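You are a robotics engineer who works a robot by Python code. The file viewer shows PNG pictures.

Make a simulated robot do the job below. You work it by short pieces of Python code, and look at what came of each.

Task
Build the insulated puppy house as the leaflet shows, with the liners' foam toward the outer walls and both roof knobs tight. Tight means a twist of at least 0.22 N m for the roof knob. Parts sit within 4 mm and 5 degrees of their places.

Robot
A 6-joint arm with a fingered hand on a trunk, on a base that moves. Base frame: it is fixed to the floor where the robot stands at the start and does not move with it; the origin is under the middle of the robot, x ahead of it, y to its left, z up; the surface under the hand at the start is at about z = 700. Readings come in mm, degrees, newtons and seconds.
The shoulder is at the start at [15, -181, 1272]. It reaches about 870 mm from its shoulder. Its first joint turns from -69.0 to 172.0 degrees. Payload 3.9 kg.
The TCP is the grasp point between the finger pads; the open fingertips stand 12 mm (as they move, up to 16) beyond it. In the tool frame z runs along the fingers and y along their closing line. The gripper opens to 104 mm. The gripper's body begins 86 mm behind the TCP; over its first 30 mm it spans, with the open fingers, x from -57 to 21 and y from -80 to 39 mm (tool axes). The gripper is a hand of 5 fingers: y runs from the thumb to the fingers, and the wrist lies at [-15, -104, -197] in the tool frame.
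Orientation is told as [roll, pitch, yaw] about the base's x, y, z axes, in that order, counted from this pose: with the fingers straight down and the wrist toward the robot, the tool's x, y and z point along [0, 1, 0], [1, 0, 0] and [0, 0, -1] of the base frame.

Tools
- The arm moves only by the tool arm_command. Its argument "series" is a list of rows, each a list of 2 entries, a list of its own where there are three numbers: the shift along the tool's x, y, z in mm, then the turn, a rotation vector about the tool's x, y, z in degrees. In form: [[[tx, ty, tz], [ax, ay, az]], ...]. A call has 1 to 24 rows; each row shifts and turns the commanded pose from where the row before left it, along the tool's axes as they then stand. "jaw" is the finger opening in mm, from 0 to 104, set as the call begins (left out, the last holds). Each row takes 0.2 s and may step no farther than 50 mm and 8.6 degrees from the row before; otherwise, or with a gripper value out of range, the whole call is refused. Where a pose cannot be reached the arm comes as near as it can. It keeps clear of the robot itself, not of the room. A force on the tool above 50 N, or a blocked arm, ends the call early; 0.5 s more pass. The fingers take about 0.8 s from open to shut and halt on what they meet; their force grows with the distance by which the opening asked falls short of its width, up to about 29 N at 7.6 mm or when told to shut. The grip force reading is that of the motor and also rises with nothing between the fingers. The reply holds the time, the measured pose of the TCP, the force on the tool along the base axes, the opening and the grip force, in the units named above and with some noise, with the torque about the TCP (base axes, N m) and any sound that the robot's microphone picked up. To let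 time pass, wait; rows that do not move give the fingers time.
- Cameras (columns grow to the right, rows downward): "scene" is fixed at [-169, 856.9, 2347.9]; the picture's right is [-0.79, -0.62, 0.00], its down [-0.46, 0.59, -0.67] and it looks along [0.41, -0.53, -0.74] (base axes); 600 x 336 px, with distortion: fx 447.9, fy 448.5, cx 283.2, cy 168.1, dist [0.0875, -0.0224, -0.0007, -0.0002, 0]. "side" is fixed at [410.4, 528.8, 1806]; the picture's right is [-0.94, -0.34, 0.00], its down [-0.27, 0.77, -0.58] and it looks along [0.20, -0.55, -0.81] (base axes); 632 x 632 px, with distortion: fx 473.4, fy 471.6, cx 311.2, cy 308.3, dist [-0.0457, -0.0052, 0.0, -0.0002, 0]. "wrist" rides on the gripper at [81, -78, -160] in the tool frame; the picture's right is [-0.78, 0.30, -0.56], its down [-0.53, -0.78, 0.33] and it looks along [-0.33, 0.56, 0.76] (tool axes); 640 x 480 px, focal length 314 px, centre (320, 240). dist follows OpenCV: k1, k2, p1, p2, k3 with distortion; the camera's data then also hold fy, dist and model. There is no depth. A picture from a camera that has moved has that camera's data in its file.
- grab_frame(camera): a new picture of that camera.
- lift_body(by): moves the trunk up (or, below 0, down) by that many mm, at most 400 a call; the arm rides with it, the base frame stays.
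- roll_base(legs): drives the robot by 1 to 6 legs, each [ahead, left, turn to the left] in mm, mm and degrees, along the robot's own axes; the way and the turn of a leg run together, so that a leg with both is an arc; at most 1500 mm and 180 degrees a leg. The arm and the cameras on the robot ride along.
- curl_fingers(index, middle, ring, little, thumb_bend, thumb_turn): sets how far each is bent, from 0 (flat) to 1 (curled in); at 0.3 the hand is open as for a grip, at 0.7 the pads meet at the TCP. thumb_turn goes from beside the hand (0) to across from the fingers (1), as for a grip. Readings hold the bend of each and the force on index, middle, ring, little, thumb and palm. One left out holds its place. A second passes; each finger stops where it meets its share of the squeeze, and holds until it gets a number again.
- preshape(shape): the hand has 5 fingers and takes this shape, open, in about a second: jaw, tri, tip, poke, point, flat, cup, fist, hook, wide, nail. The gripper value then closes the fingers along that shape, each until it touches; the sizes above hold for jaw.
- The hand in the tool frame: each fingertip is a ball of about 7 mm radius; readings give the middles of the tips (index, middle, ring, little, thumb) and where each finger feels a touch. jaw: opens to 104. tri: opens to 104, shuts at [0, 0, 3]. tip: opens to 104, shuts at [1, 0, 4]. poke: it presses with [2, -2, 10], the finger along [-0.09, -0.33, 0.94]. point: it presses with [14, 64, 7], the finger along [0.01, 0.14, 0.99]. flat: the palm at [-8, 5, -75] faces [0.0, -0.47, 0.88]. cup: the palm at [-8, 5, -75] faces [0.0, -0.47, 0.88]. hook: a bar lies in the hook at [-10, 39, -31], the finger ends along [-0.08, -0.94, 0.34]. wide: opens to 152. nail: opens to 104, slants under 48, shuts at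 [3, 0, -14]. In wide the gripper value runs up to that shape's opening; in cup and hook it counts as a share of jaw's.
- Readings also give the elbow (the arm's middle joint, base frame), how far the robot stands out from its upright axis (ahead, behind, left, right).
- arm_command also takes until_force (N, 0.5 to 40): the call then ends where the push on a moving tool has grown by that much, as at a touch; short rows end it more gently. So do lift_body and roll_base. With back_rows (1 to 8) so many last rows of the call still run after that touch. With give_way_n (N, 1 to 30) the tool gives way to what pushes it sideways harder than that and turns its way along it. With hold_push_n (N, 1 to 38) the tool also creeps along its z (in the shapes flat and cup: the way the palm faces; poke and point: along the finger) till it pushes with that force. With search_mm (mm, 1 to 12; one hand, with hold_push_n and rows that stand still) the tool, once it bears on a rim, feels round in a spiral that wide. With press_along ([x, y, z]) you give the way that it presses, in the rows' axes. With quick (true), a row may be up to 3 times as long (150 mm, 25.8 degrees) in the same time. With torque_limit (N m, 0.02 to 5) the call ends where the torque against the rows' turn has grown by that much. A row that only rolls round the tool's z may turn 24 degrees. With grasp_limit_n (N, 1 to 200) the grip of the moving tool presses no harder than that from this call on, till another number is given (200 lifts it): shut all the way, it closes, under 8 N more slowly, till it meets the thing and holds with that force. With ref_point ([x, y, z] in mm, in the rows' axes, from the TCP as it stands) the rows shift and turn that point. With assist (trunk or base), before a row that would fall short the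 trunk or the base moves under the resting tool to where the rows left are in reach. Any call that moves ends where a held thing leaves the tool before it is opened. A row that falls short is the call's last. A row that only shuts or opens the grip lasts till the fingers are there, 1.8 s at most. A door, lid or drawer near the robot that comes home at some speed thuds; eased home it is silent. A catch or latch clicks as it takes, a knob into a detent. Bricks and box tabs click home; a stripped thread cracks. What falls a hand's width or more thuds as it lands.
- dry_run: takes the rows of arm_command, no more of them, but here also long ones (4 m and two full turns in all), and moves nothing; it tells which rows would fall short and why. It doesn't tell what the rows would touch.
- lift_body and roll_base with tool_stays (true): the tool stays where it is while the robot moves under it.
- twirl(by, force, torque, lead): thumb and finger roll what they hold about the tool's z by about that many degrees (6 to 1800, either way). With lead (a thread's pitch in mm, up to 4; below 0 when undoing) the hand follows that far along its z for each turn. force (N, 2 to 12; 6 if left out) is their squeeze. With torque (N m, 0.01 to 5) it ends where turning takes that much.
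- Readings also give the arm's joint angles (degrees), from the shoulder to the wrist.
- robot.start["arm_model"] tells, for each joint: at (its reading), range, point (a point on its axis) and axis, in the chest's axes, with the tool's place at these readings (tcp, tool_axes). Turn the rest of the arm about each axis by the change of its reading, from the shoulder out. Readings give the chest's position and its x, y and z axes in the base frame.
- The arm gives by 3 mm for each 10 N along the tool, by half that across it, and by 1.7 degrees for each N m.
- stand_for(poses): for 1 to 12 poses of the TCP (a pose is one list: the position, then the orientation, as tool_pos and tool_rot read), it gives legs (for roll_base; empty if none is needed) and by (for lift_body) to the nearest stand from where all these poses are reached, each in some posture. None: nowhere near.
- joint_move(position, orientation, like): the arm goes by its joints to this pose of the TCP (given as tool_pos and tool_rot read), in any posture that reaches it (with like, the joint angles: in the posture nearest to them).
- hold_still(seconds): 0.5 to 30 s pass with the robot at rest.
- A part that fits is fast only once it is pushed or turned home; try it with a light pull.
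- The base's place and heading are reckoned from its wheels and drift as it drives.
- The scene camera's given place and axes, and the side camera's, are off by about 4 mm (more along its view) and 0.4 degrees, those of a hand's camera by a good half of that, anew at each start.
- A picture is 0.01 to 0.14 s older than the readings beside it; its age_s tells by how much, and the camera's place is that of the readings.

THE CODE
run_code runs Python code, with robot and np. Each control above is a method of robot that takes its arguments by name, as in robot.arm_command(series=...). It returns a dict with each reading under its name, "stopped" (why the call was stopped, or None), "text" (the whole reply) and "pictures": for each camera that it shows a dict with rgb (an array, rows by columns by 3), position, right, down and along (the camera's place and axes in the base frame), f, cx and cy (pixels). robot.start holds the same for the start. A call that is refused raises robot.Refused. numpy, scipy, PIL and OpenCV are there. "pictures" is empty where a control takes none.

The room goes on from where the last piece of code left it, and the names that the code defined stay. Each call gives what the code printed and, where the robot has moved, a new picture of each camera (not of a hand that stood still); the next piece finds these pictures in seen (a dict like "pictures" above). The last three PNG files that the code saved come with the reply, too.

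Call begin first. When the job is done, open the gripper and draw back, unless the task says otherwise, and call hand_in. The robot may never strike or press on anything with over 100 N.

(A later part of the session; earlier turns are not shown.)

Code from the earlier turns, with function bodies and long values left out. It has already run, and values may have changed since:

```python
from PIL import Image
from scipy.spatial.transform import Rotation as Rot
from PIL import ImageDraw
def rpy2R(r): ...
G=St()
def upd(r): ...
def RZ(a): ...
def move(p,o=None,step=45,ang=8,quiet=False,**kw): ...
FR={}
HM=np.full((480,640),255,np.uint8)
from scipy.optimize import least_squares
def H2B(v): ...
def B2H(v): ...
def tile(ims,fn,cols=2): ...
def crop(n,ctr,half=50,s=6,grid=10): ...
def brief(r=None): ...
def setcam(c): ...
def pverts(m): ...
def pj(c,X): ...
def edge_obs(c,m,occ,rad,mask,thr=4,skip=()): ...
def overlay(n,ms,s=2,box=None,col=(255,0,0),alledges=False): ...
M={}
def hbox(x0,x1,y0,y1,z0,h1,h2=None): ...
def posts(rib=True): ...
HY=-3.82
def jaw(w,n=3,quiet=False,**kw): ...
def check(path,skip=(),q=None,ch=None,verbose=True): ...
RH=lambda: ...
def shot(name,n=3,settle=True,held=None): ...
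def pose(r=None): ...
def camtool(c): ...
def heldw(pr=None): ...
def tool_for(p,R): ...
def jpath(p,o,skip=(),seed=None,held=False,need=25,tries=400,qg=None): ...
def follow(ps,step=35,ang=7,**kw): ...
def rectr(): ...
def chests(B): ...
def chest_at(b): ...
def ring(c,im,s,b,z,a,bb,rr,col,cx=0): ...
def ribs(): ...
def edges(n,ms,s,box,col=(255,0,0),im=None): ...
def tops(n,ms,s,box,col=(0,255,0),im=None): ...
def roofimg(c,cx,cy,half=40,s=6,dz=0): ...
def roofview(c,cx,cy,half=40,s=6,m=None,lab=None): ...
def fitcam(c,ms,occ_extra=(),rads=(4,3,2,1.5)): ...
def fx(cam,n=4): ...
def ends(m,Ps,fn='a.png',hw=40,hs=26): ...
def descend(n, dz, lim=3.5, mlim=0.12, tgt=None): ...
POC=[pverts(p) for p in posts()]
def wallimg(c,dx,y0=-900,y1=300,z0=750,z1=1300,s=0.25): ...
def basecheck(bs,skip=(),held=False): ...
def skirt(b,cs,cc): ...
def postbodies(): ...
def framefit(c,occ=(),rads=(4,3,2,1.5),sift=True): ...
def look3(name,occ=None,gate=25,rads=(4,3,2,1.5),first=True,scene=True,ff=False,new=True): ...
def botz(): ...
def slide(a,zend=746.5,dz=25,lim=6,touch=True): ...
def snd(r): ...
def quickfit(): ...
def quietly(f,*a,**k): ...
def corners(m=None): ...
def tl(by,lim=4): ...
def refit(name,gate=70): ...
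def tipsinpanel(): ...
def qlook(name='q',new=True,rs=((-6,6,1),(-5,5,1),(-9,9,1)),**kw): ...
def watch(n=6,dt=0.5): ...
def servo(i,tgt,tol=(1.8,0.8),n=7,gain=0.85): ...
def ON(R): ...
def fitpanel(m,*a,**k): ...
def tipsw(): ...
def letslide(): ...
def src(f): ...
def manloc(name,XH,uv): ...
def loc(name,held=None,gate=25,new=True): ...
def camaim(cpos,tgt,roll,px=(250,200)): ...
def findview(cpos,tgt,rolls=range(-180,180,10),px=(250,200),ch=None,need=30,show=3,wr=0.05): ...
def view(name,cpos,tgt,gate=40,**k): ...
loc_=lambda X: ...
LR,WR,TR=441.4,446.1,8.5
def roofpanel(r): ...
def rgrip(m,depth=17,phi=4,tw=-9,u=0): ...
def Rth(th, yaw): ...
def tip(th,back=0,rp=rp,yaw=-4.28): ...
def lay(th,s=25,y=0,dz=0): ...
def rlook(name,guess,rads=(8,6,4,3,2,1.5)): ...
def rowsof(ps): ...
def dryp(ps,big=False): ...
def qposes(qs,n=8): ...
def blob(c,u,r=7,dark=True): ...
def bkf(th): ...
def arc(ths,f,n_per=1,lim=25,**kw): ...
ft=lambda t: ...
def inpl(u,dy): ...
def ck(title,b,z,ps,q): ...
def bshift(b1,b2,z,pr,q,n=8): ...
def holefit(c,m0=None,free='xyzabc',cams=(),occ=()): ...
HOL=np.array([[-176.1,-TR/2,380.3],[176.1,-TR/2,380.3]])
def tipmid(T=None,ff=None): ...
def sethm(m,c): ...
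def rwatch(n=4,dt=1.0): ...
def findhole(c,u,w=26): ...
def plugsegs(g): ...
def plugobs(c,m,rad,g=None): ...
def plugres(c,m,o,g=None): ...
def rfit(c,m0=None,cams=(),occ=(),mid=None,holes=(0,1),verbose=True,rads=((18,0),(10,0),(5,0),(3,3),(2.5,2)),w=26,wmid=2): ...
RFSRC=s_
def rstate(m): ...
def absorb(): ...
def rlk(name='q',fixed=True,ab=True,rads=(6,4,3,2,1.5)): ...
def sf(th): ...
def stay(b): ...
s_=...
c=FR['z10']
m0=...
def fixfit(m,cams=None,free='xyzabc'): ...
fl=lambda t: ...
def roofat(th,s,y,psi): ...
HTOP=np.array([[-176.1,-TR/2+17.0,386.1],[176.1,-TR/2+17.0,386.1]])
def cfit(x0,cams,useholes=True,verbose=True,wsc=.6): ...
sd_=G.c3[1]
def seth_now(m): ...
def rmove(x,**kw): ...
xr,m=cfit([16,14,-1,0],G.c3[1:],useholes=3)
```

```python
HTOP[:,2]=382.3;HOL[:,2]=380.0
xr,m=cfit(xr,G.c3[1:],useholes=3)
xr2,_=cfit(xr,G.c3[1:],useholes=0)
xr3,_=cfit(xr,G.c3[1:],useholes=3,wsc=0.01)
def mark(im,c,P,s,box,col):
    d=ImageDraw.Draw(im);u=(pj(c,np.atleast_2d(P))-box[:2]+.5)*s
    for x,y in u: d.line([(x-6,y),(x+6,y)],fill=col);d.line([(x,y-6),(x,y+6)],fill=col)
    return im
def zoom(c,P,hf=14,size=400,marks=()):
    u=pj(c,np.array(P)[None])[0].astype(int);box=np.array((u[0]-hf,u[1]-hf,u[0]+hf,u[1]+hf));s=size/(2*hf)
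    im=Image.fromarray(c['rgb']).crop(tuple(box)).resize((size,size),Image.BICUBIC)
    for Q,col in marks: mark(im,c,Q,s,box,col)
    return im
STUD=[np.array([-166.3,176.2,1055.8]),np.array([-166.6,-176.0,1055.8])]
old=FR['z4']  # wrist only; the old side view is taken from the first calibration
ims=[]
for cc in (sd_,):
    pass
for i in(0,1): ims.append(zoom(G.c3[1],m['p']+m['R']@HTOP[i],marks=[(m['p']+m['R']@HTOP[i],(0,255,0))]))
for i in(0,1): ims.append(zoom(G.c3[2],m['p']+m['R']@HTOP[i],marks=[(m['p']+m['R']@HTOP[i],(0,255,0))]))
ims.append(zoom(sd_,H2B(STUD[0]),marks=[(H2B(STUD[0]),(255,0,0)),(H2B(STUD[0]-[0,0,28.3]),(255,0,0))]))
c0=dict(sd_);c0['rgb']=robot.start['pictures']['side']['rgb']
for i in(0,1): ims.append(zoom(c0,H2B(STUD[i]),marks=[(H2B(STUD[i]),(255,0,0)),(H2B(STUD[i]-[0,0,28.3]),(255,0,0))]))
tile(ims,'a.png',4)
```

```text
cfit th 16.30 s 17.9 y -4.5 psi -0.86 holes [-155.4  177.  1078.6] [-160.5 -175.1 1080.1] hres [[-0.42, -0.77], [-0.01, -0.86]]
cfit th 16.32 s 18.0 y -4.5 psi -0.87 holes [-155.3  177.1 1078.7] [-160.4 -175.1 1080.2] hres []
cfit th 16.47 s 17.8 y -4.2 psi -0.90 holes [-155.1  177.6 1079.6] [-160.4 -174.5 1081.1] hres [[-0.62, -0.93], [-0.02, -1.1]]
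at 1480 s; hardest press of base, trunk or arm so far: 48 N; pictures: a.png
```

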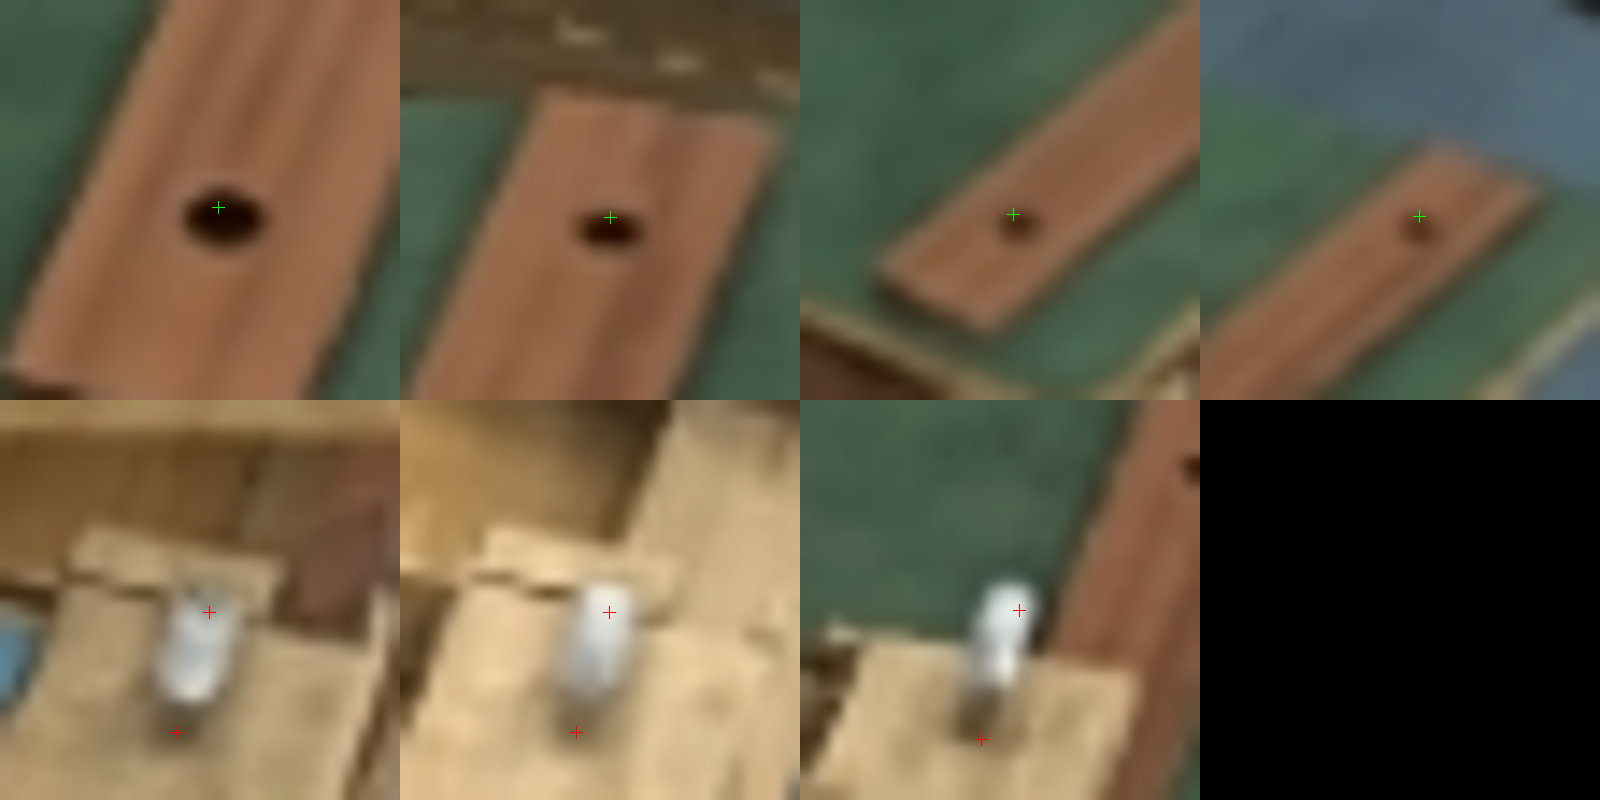

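```python
HTOP[:,1]=-TR/2+15.0
def rsee(name='z17',x0=None):
    global xr,m
    r=upd(robot.hold_still(seconds=0.5))
    G.c3=[shot(name,n=2,settle=False,held=heldw()),fx('side',3),fx('scene',3)];setcam(G.c3[0])
    xr,m=cfit(xr if x0 is None else x0,G.c3[1:],useholes=3);seth_now(m);print('  F',(RZ(G.D[2]-HY)@np.array(r['mean force'])).round(1),'M',(RZ(G.D[2]-HY)@np.array(r['moment'])).round(2).tolist(),r['finger forces'])
xr,m=cfit(xr,G.c3[1:],useholes=3);seth_now(m)
def steer(s1,s2,dpsi,th=None,yf=0.0):
    th=th or xr[0];psi=xr[3]+dpsi;y=yf+np.sin(np.radians(psi))*365
    for s in (xr[1],s1,s2): r=move(*rmove([th,s,y,psi]),step=2.5,ang=.6,quiet=True,until_force=10)
    print('  end M',(RZ(G.D[2]-HY)@np.array(r['moment'])).round(2).tolist(),r['stopped'])
steer(4,15,2.5)
rsee(x0=[16.2,15,-2,-.4])
```

```text
cfit th 16.29 s 18.0 y -4.5 psi -0.86 holes [-155.4  177.  1078.5] [-160.5 -175.2 1080. ] hres [[-0.31, -0.05], [0.01, -0.13]]
  pin now [  8.3  -1.  431.3]
  end M [-0.04, -0.05, 0.0] None
cfit th 16.24 s 16.5 y -4.1 psi -0.29 holes [-158.7  173.9 1079.1] [-160.4 -178.3 1079.6] hres [[-0.11, -0.05], [0.05, -0.16]]
  pin now [  7.4  -1.  432.7]
  F [-0.4 -0.1 -6. ] M [-0.05, -0.03, 0.0] [15.0, 5.6, 3.2, 0.0, 29.3, 0.1]
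at 1486 s; hardest press of base, trunk or arm so far: 48 N; pictures: scene, wrist, side
```

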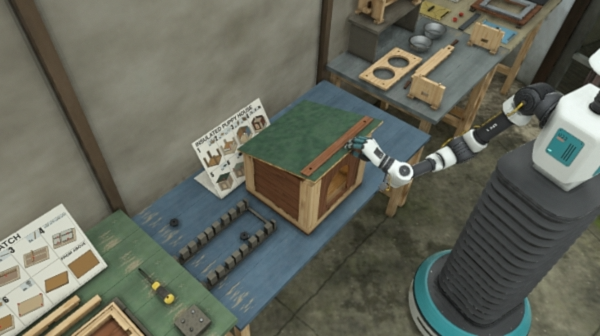

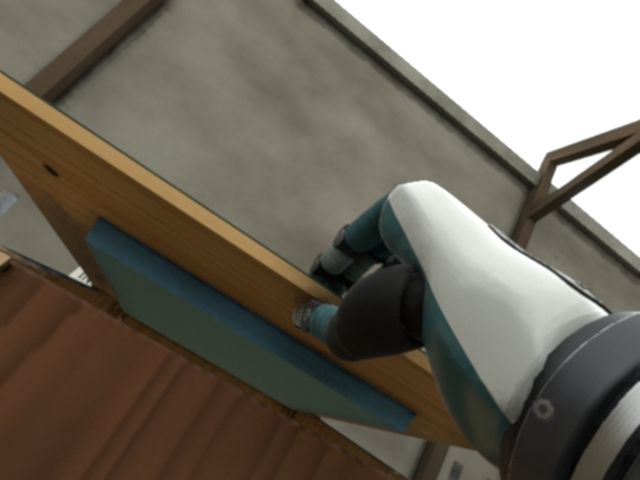

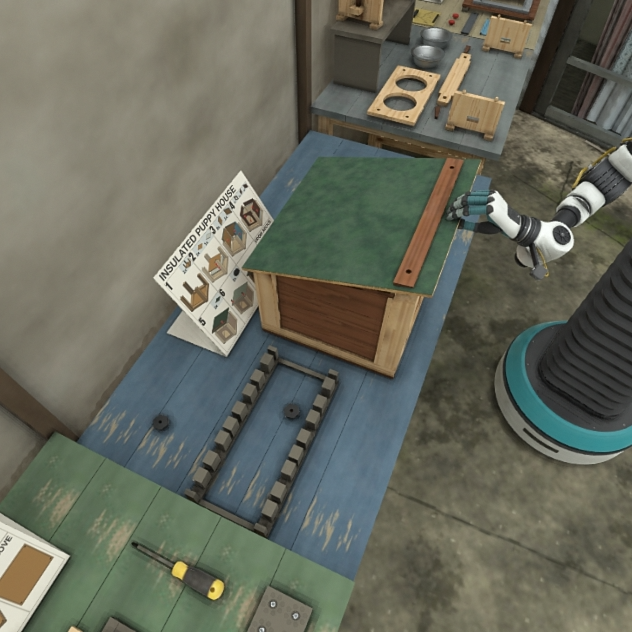

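```python
def at(th,s,yb,yf): return [th,s,yb,np.degrees(np.arcsin((yb-yf)/365))]
yb=xr[2]
r=move(*rmove(at(16.3,xr[1],yb+1.5,13)),step=2.5,ang=.6,quiet=True,until_force=8)
rsee(x0=at(16.3,xr[1],yb+1.5,13))
yb=xr[2]
r=move(*rmove(at(16.3,3,yb,6)),step=2.5,ang=.6,quiet=True,until_force=8)
r=move(*rmove(at(16.0,15,yb,0)),step=2.5,ang=.6,quiet=True,until_force=8)
rsee(x0=at(16,15,yb,0))
overlay(G.c3[0],[m],1.6).save('a.png')
```

```text
cfit th 16.34 s 16.4 y -1.5 psi -2.75 holes [-150.9  191.8 1077.5] [-167.1 -160.  1082.2] hres [[-0.37, -0.05], [-0.08, -0.25]]
  pin now [  9.8  -1.3 433.6]
  F [ 2.  -0.6 -6.5] M [-0.07, -0.05, -0.01] [13.4, 5.8, 3.3, 0.0, 28.1, 0.0]
cfit th 15.79 s 11.7 y -2.4 psi -0.43 holes [-163.6  176.4 1077.5] [-166.2 -175.8 1078.2] hres [[-0.14, 0.07], [0.28, -0.06]]
  pin now [ 12.   -0.5 431. ]
  F [-0.2 -0.9 -6. ] M [0.19, 0.03, -0.06] [18.3, 4.2, 3.2, 0.0, 31.5, 0.0]
at 1492 s; hardest press of base, trunk or arm so far: 48 N; pictures: scene, wrist, side, a.png
```

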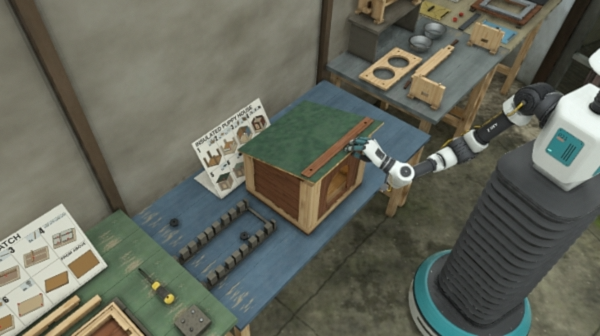

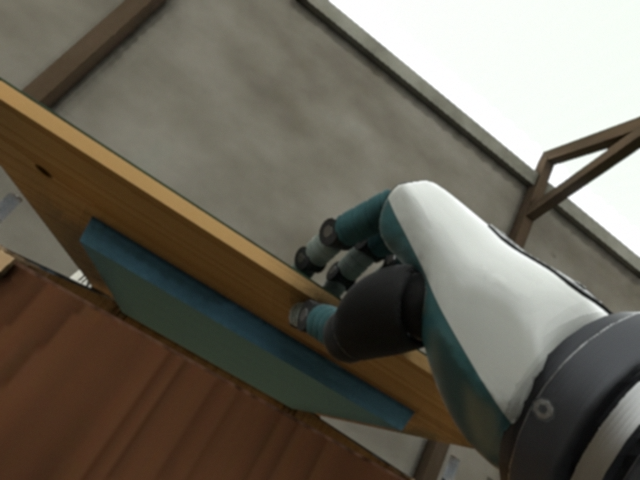

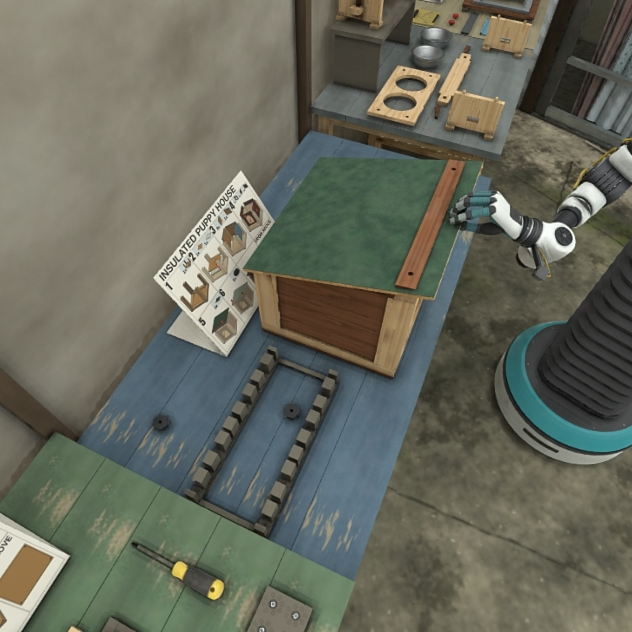

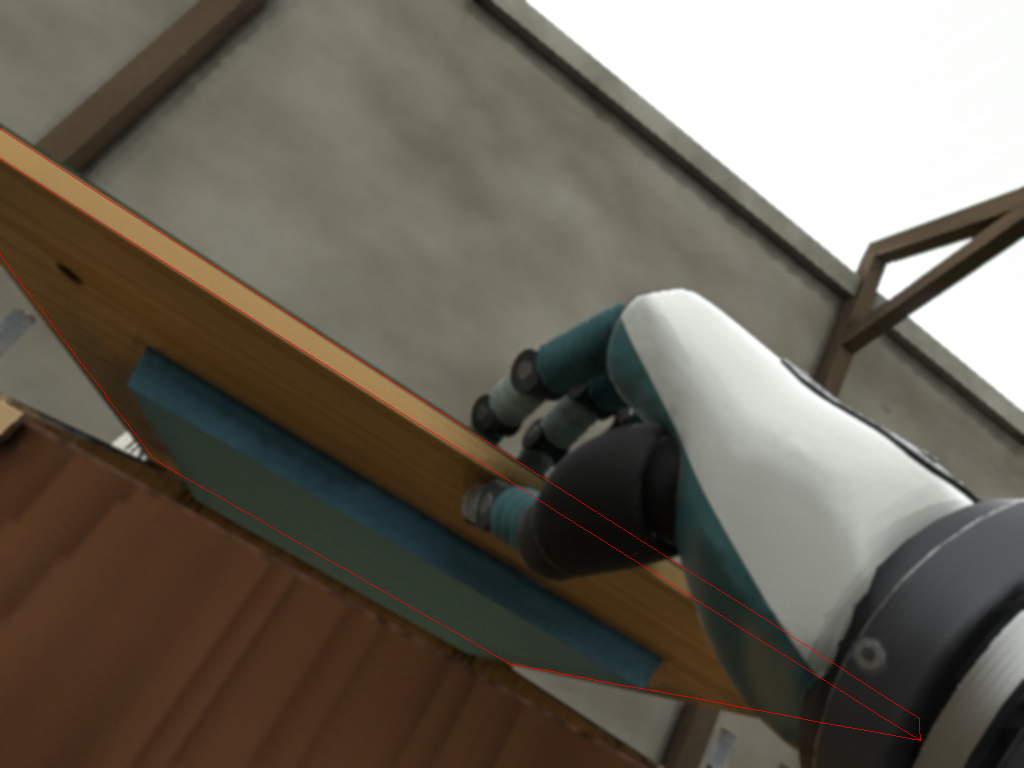

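```python
jaw(0,3,quiet=True,grasp_limit_n=15)
rsee()
def sline(th): return 380.0-356.0/np.cos(np.radians(th))
r=move(*rmove(at(13.0,sline(13.0),xr[2],0)),step=2.5,ang=.6,quiet=True,until_force=5)
rsee(x0=at(13.0,sline(13.0),xr[2],0))
def studview(fn='a.png'):
    c=G.c3[0];ims=[]
    for i in(0,1):
        u=pj(c,(m['p']+m['R']@HOL[i])[None])[0];u=np.clip(u,(30,30),(610,450));ims.append(crop(c,u,30,8,10))
    for i in(0,1):
        P=m['p']+m['R']@HTOP[i];ims.append(zoom(G.c3[1],P,size=480,marks=[(P,(0,255,0)),(H2B(np.r_[STUD[i][:2],P[2]]),(255,0,0))]))
    tile(ims,fn,4)
studview()
```

```text
cfit th 15.90 s 12.5 y -2.4 psi -0.19 holes [-163.4  174.9 1078.2] [-164.5 -177.3 1078.5] hres [[-0.04, 0.07], [0.15, -0.25]]
  pin now [  9.9  -1.1 431.6]
  F [-0.3  0.1 -5.8] M [0.03, 0.01, 0.0] [7.4, 2.0, 1.8, 0.0, 16.8, 0.0]
cfit th 12.91 s 14.7 y -2.3 psi -0.61 holes [-164.7  177.7 1058.9] [-168.3 -174.5 1059.7] hres [[-0.1, -0.06], [0.24, -0.15]]
  pin now [ 10.   0. 433.]
  F [ 0.4 -0.4 -5.7] M [0.0, 0.03, -0.02] [7.1, 1.7, 1.0, 0.0, 15.5, 0.0]
at 1496 s; hardest press of base, trunk or arm so far: 48 N; pictures: scene, wrist, side, a.png
```

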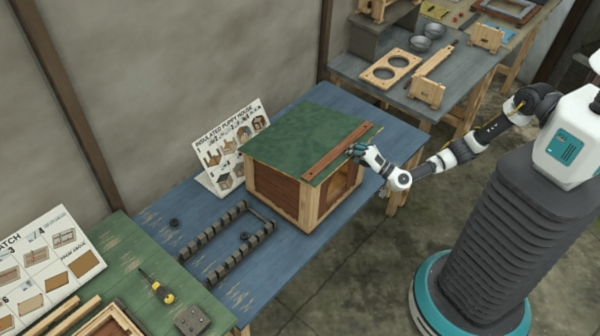

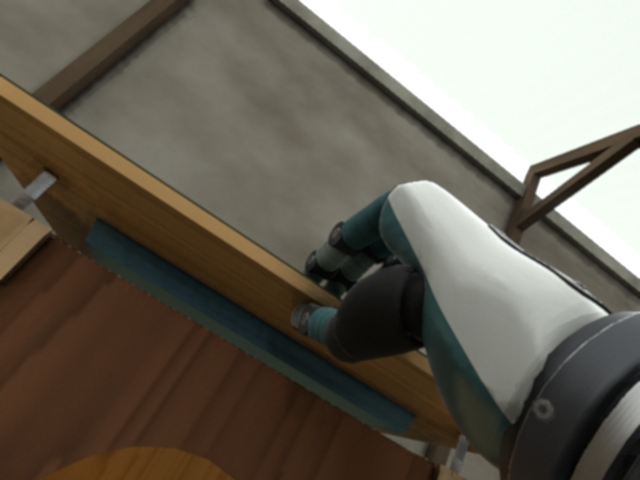

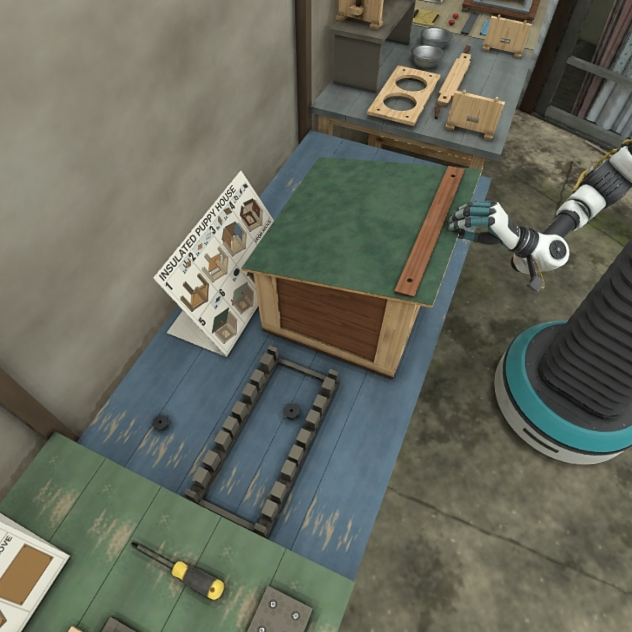

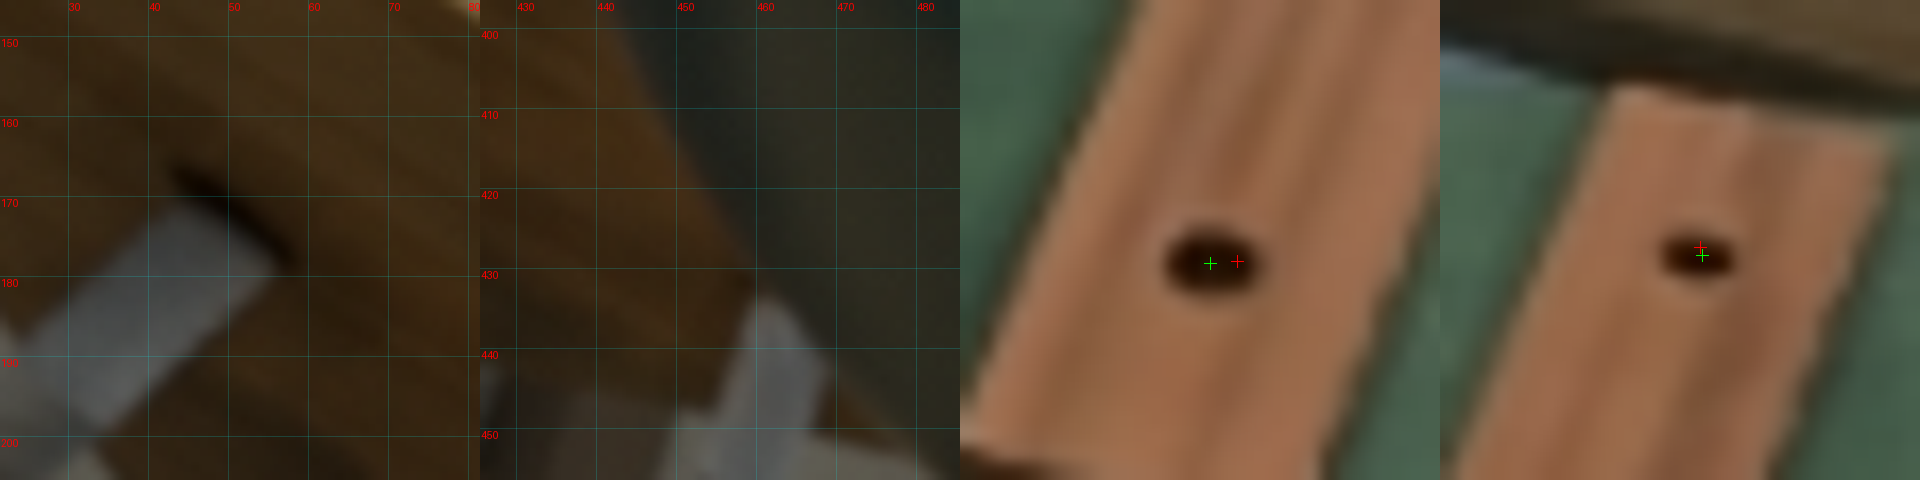

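```python
for k in range(4):
    hs=[B2H(m['p']+m['R']@h) for h in HOL];e=np.mean(STUD,0)-np.mean(hs,0);print('err',e)
    if abs(e[0])<0.8 and abs(e[1]+0.3)<0.7: break
    p,R=pose();d=np.r_[e[0],e[1]+0.3-0.6,np.clip(e[2]+3.5,-2,2)]
    move(p+RH()@d,R,step=1,quiet=True,until_force=4);rsee()
studview('b.png')
r=tl(-12,lim=3)
rsee(x0=[11.8,xr[1],xr[2],xr[3]])
studview()
```

```text
err [ 0.1 -1.5 -3.5]
cfit th 12.83 s 15.1 y -2.5 psi -0.45 holes [-164.9  176.5 1058.4] [-167.6 -175.7 1059.1] hres [[-0.14, -0.02], [0.26, -0.21]]
  pin now [  9.8   0.6 433. ]
  F [ 0.6  0.3 -6.6] M [0.01, 0.01, 0.01] [7.3, 2.0, 1.4, 0.1, 16.4, 0.1]
err [-0.2 -0.3 -3. ]
trunk -12 z 1063.9 F [-1.4, 0.2, -5.6] 
cfit th 11.26 s 17.3 y -2.2 psi -0.30 holes [-165.4  175.8 1048.4] [-167.1 -176.4 1048.7] hres [[-0.12, 0.12], [0.18, -0.18]]
  pin now [  9.    0.8 432.7]
  F [-0.6 -0.2 -5.1] M [-0.02, -0.03, -0.04] [6.9, 2.1, 1.1, 0.1, 15.6, 0.0]
at 1500 s; hardest press of base, trunk or arm so far: 48 N; pictures: scene, wrist, side, b.png, a.png
```

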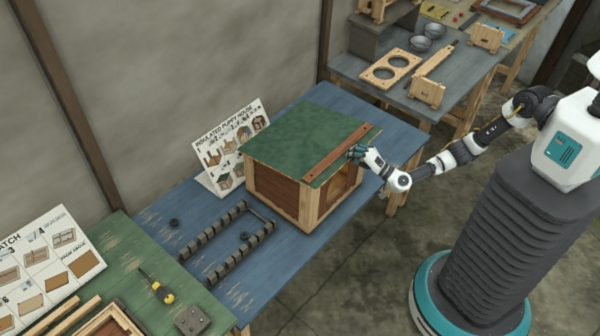

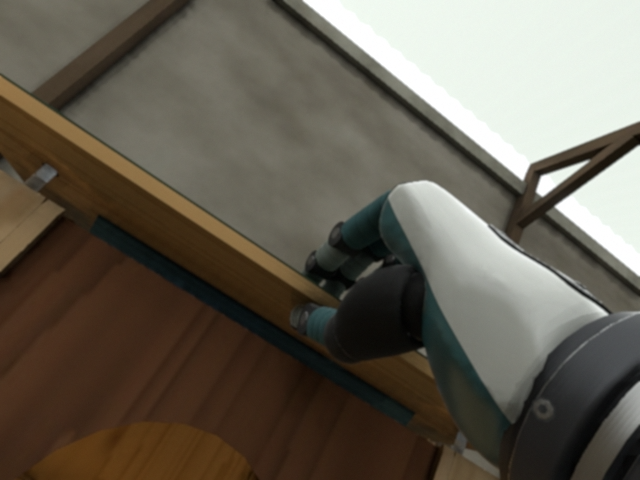

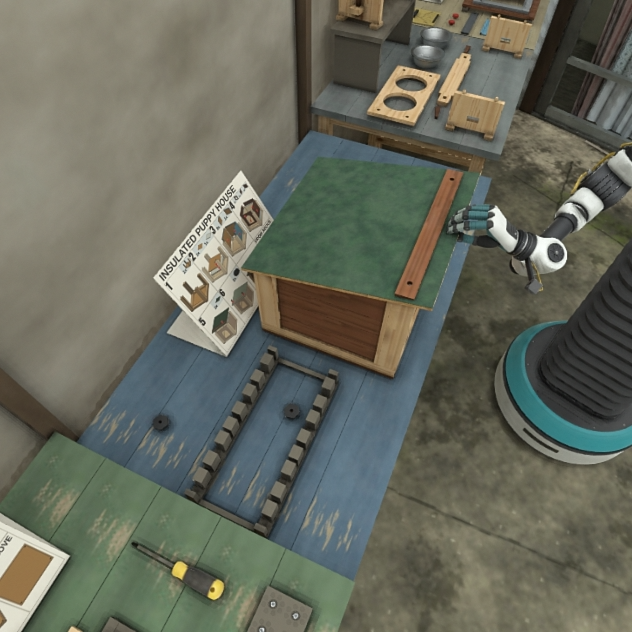

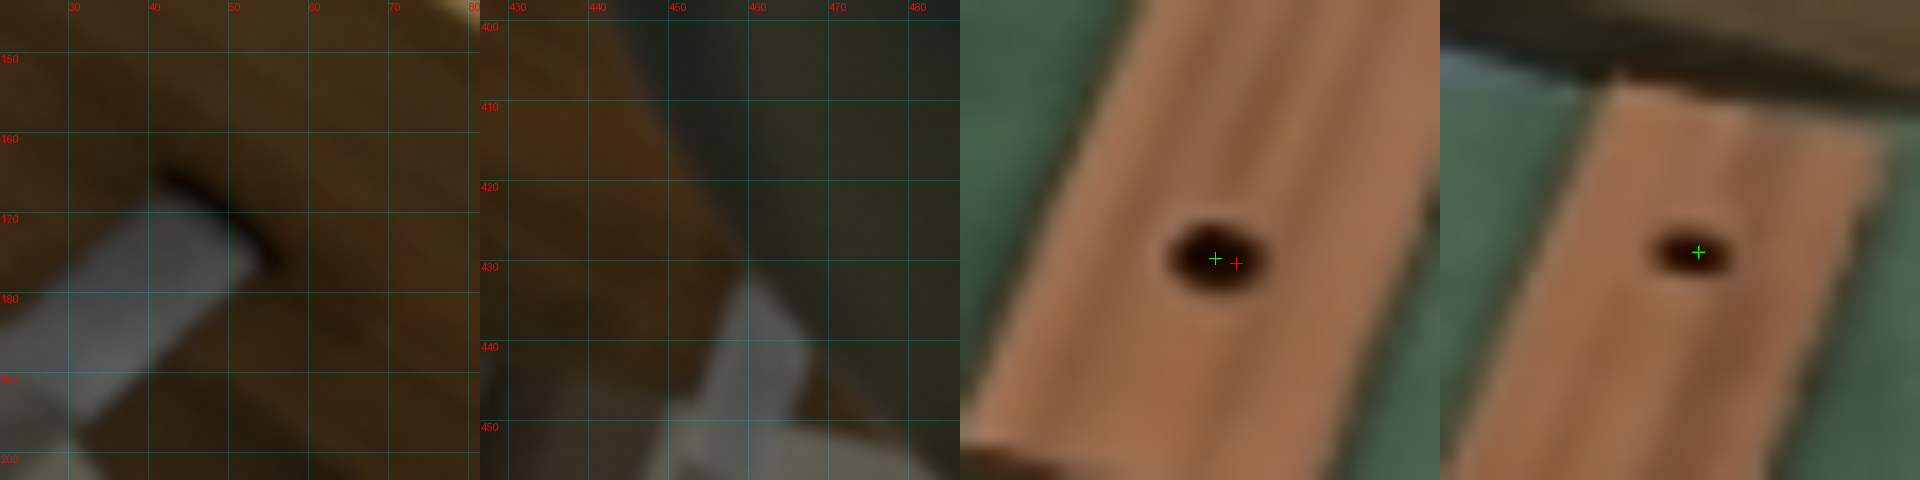

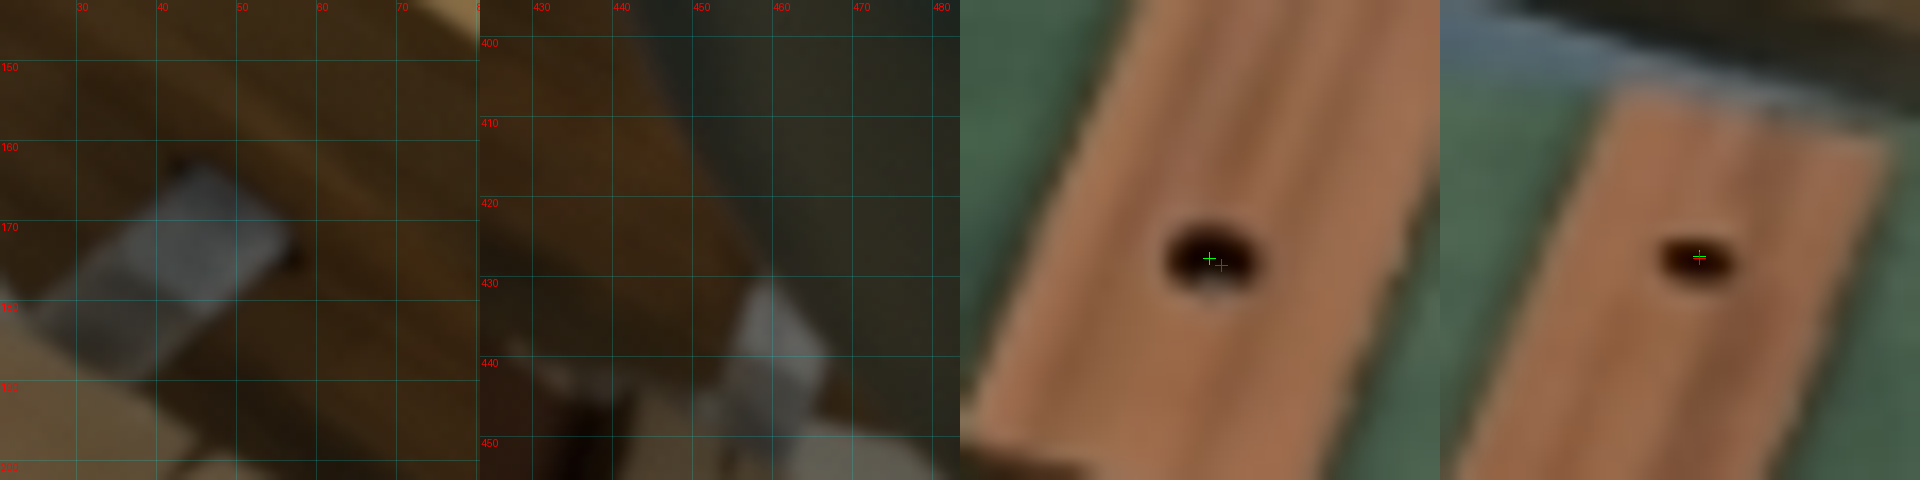

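```python
r=tl(-13,lim=4)
rsee(x0=[9.5,sline(9.5),xr[2],xr[3]])
r=tl(-14,lim=4)
rsee(x0=[8.1,sline(8.1),xr[2],xr[3]])
studview()
```

```text
trunk -13 z 1048.8 F [0.3, -0.7, -5.6] 
cfit th 9.16 s 21.2 y -2.5 psi -0.13 holes [-164.4  174.4 1034.8] [-165.1 -177.8 1034.9] hres [[1.95, 0.05], [0.39, -0.18]]
  pin now [  8.2   1.  434. ]
  F [ 0.1 -0.3 -5.6] M [-0.01, -0.03, 0.02] [6.8, 2.2, 1.5, 0.0, 16.0, 0.1]
trunk -14 z 1041.6 F [0.6, -0.4, -3.7] STOP
cfit th 8.05 s 21.3 y -2.3 psi -0.13 holes [-165.3  174.6 1027.9] [-166.1 -177.6 1028. ] hres [[-0.86, -0.99], [-0.15, -0.38]]
  pin now [  9.2   2.1 432.4]
  F [ 1.1  0.1 -3.6] M [-0.03, -0.06, 0.0] [7.9, 2.5, 1.7, 0.0, 15.8, 0.0]
at 1504 s; hardest press of base, trunk or arm so far: 48 N; pictures: scene, wrist, side, a.png
```

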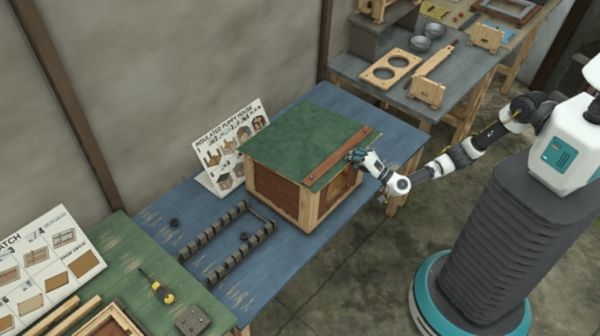

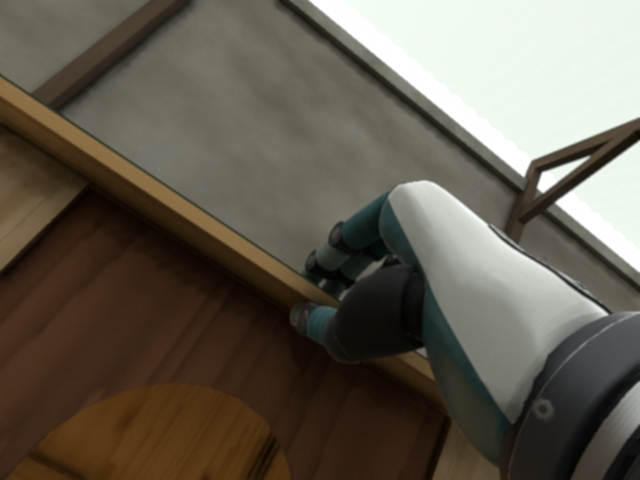

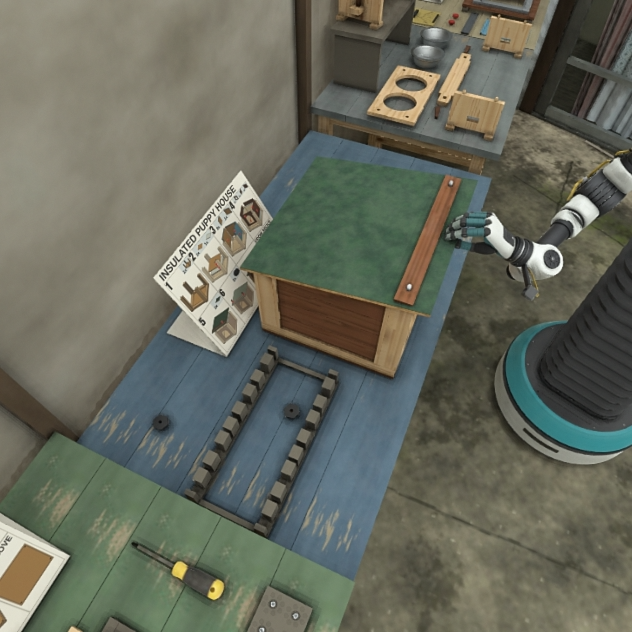

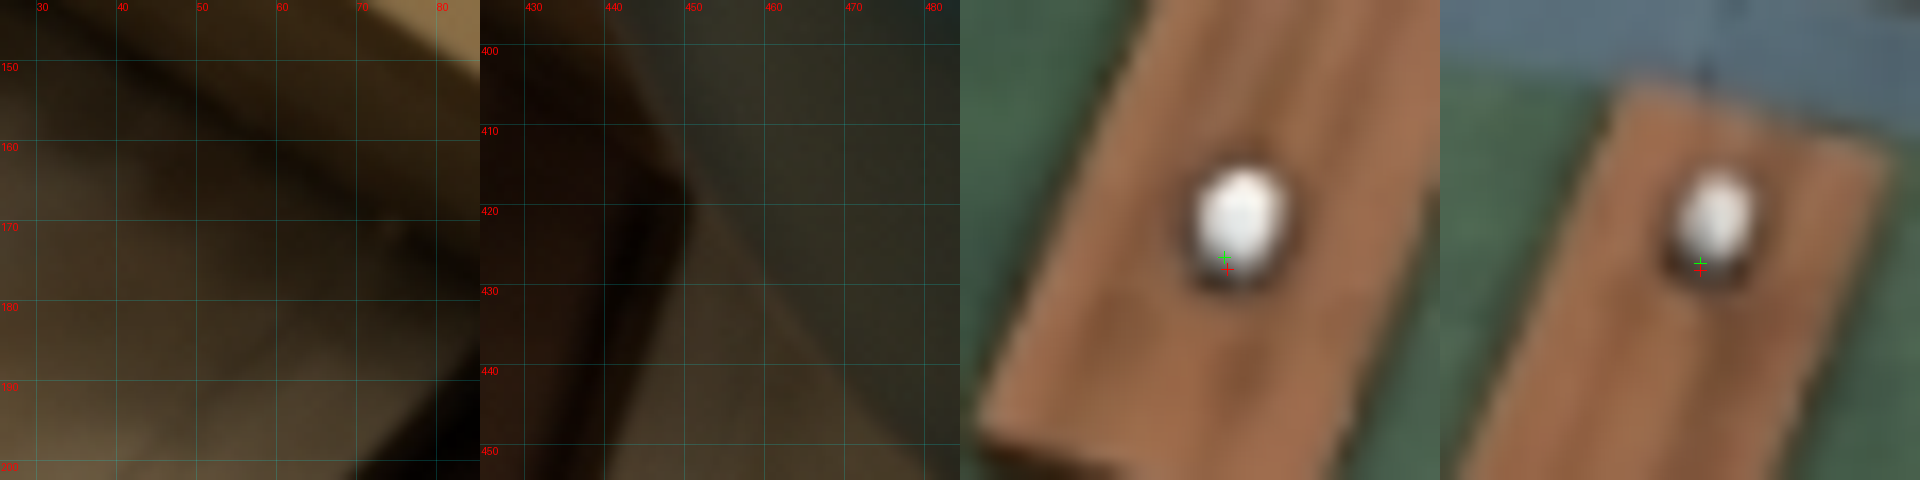

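```python
r=jaw(30,5,grasp_limit_n=200)
p,R=pose()
move(p-RH()@[30,0,0],R,step=6,quiet=True,until_force=4);move(p-RH()@[75,0,0],R,step=12)
r=upd(robot.hold_still(seconds=0.5))
G.c3=[shot('z18'),fx('side',4),fx('scene',4)];setcam(G.c3[0])
xr,m=cfit(xr,G.c3[1:],useholes=0)
mf=fixfit(m)
ROOF=roofat(7.97,xr[1],xr[2],xr[3]);M['roofF']=dict(ROOF,d=np.array([WR,TR+2,LR,LR]))
M['batten']=hbox(-190,-144,-218,218,1030,1044)
tile([overlay(G.c3[0],[ROOF]+posts(False),1.4),overlay(G.c3[1],[ROOF],2.5,box=(230,120,500,330))],'a.png',2)
```

```text
t 1506.1 pos [ 361.9 -277.  1041.8] H [-216.3  -10.9 1041.8] rot [-13.7 -73.7  20.2] F [-0.2, -0.7, -0.3] M [0.02, 0.01, 0.03] open 32.1 gf 0.1 ff [0.1, 0.0, 0.0, 0.1, 0.0, 0.0] J [  11   20    0   70 -100  -61  108] | stop: None
t 1509.1 pos [ 288.8 -273.4 1042.9] H [-289.6  -12.5 1042.9] rot [-13.7 -73.7  20.3] F [-0.4, -0.7, -0.4] M [-0.01, -0.02, 0.0] open 32.1 gf 0.0 ff [0.0, 0.1, 0.0, 0.1, 0.1, 0.1] J [   6   12    0   79 -104  -63  102] | stop: None
cfit th 8.02 s 21.5 y -2.2 psi -0.09 holes [-165.2  174.4 1027.7] [-165.8 -177.8 1027.7] hres []
  fixed only: th 8.1 yback -5.3 yfront -4.2  s L/R 22.8 21.9 gap L/R -3.9 -3.5 holes [-164.7  171.7 1024.3] [-165.5 -180.5 1024.9]
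at 1510 s; hardest press of base, trunk or arm so far: 48 N; pictures: scene, wrist, side, a.png
```

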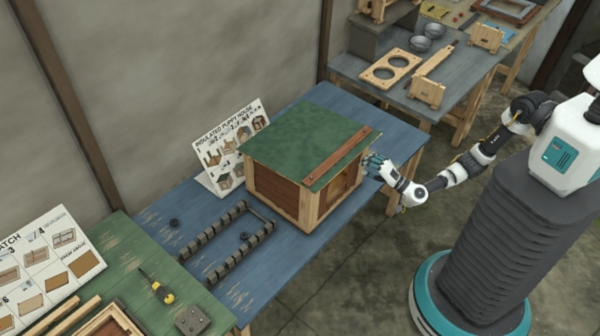

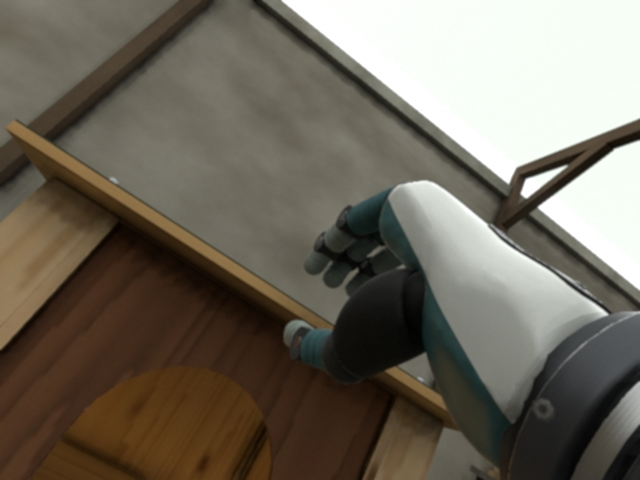

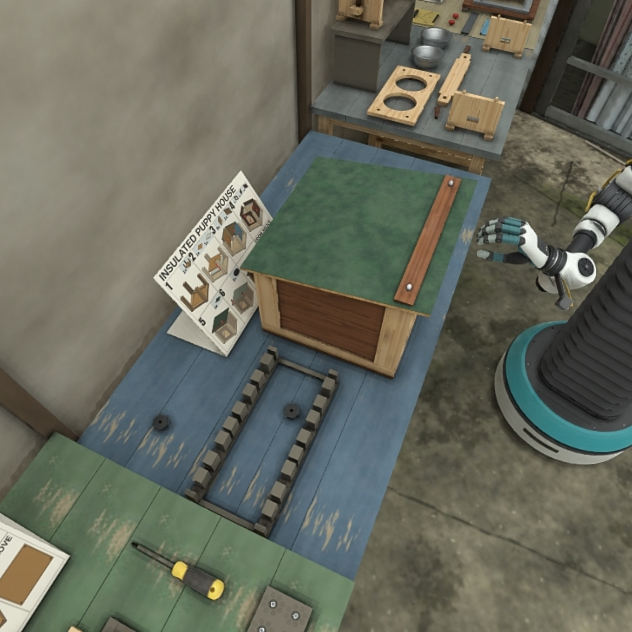

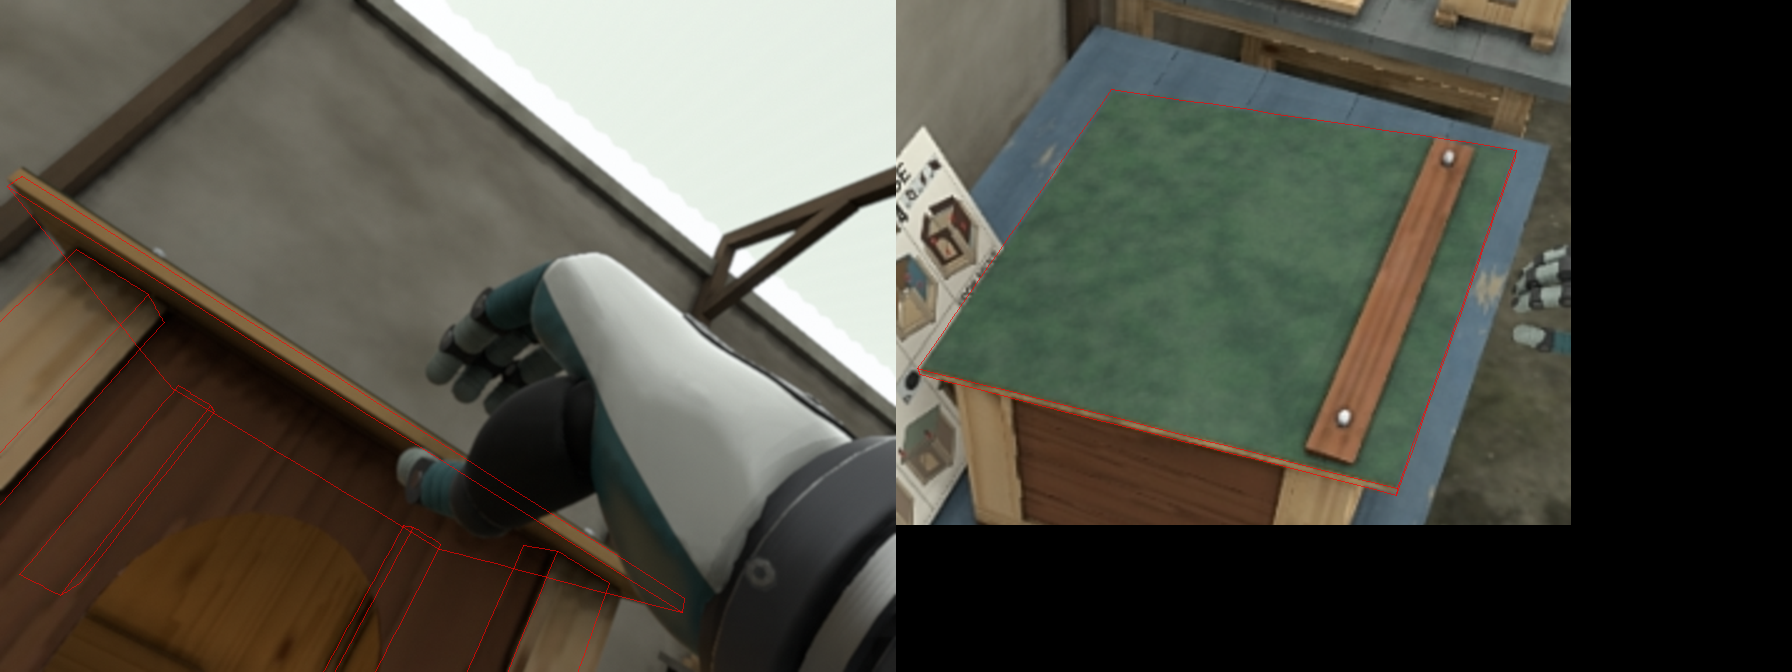

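```python
G.nosift=False
pth=jpath(np.array([330,-230,1230.]),RZ(35)@rpy2R([0,0,0]),need=45)
print([a[0].round(0).tolist() for a in pth[::4]])
if dryp(pth[3::3]+[pth[-1]],True):
    follow(pth,step=30,ang=6,until_force=12);brief()
cand=[]
for nm,P in (('A',[900,241,712]),('B',[618,111,712])):
    L_=[]
    for k,c in FR.items():
        if 'position' not in c or c['rgb'].shape[1]!=640: continue
        u=pj(c,np.array([P],float))[0]
        if 20<u[0]<620 and 20<u[1]<460 and (P-c['position'])@c['along']>0 and HM[int(u[1]),int(u[0])]>0: L_.append((round(np.linalg.norm(P-c['position'])),k,u))
    L_.sort(key=lambda t:t[0]);print(nm,[(a,b) for a,b,_ in L_[:14]]);cand+=[crop(k,u,30,5,10) for _,k,u in L_[:12]]
tile(cand,'a.png',6)
```

```text
jpath n 37 clr 41 det 1.05 marg 3 goal q [  59.   25.    0.   87.    2. -112.   19.]
[[292.0, -273.0, 1041.0], [314.0, -277.0, 1092.0], [328.0, -278.0, 1132.0], [333.0, -271.0, 1164.0], [328.0, -257.0, 1197.0], [341.0, -247.0, 1192.0], [347.0, -238.0, 1192.0], [346.0, -231.0, 1199.0], [340.0, -228.0, 1211.0], [330.0, -230.0, 1230.0]]
13 rows: every row is in reach

t 1520.4 pos [ 324.6 -231.6 1233.1] H [-256.8   31.8 1233.1] rot [-0.1 -0.4 34.6] F [-0.2, -0.6, 0.4] M [0.0, 0.02, 0.03] open 32.1 gf 0.1 ff [0.0, 0.0, 0.1, 0.0, 0.0, 0.0] J [  59   25    0   88    2 -112   19] | stop: None
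A [(460, 'u2'), (471, 'u1'), (539, 'i2'), (546, 'i1'), (568, 'g4'), (571, 'g3'), (629, 'g2'), (671, 'i0'), (694, 'u0'), (762, 'v3'), (783, 'v2'), (793, 'u3'), (804, 'f1'), (805, 'f0')]
B [(482, 'n2'), (493, 'n1'), (511, 'm1'), (557, 'g4'), (560, 'g3'), (619, 'n0'), (620, 'f1'), (621, 'g2'), (627, 'v3'), (628, 'f0'), (630, 'g1'), (665, 'g15'), (667, 'g16'), (675, 'i0')]
at 1520 s; hardest press of base, trunk or arm so far: 48 N; pictures: scene, wrist, side, a.png
```

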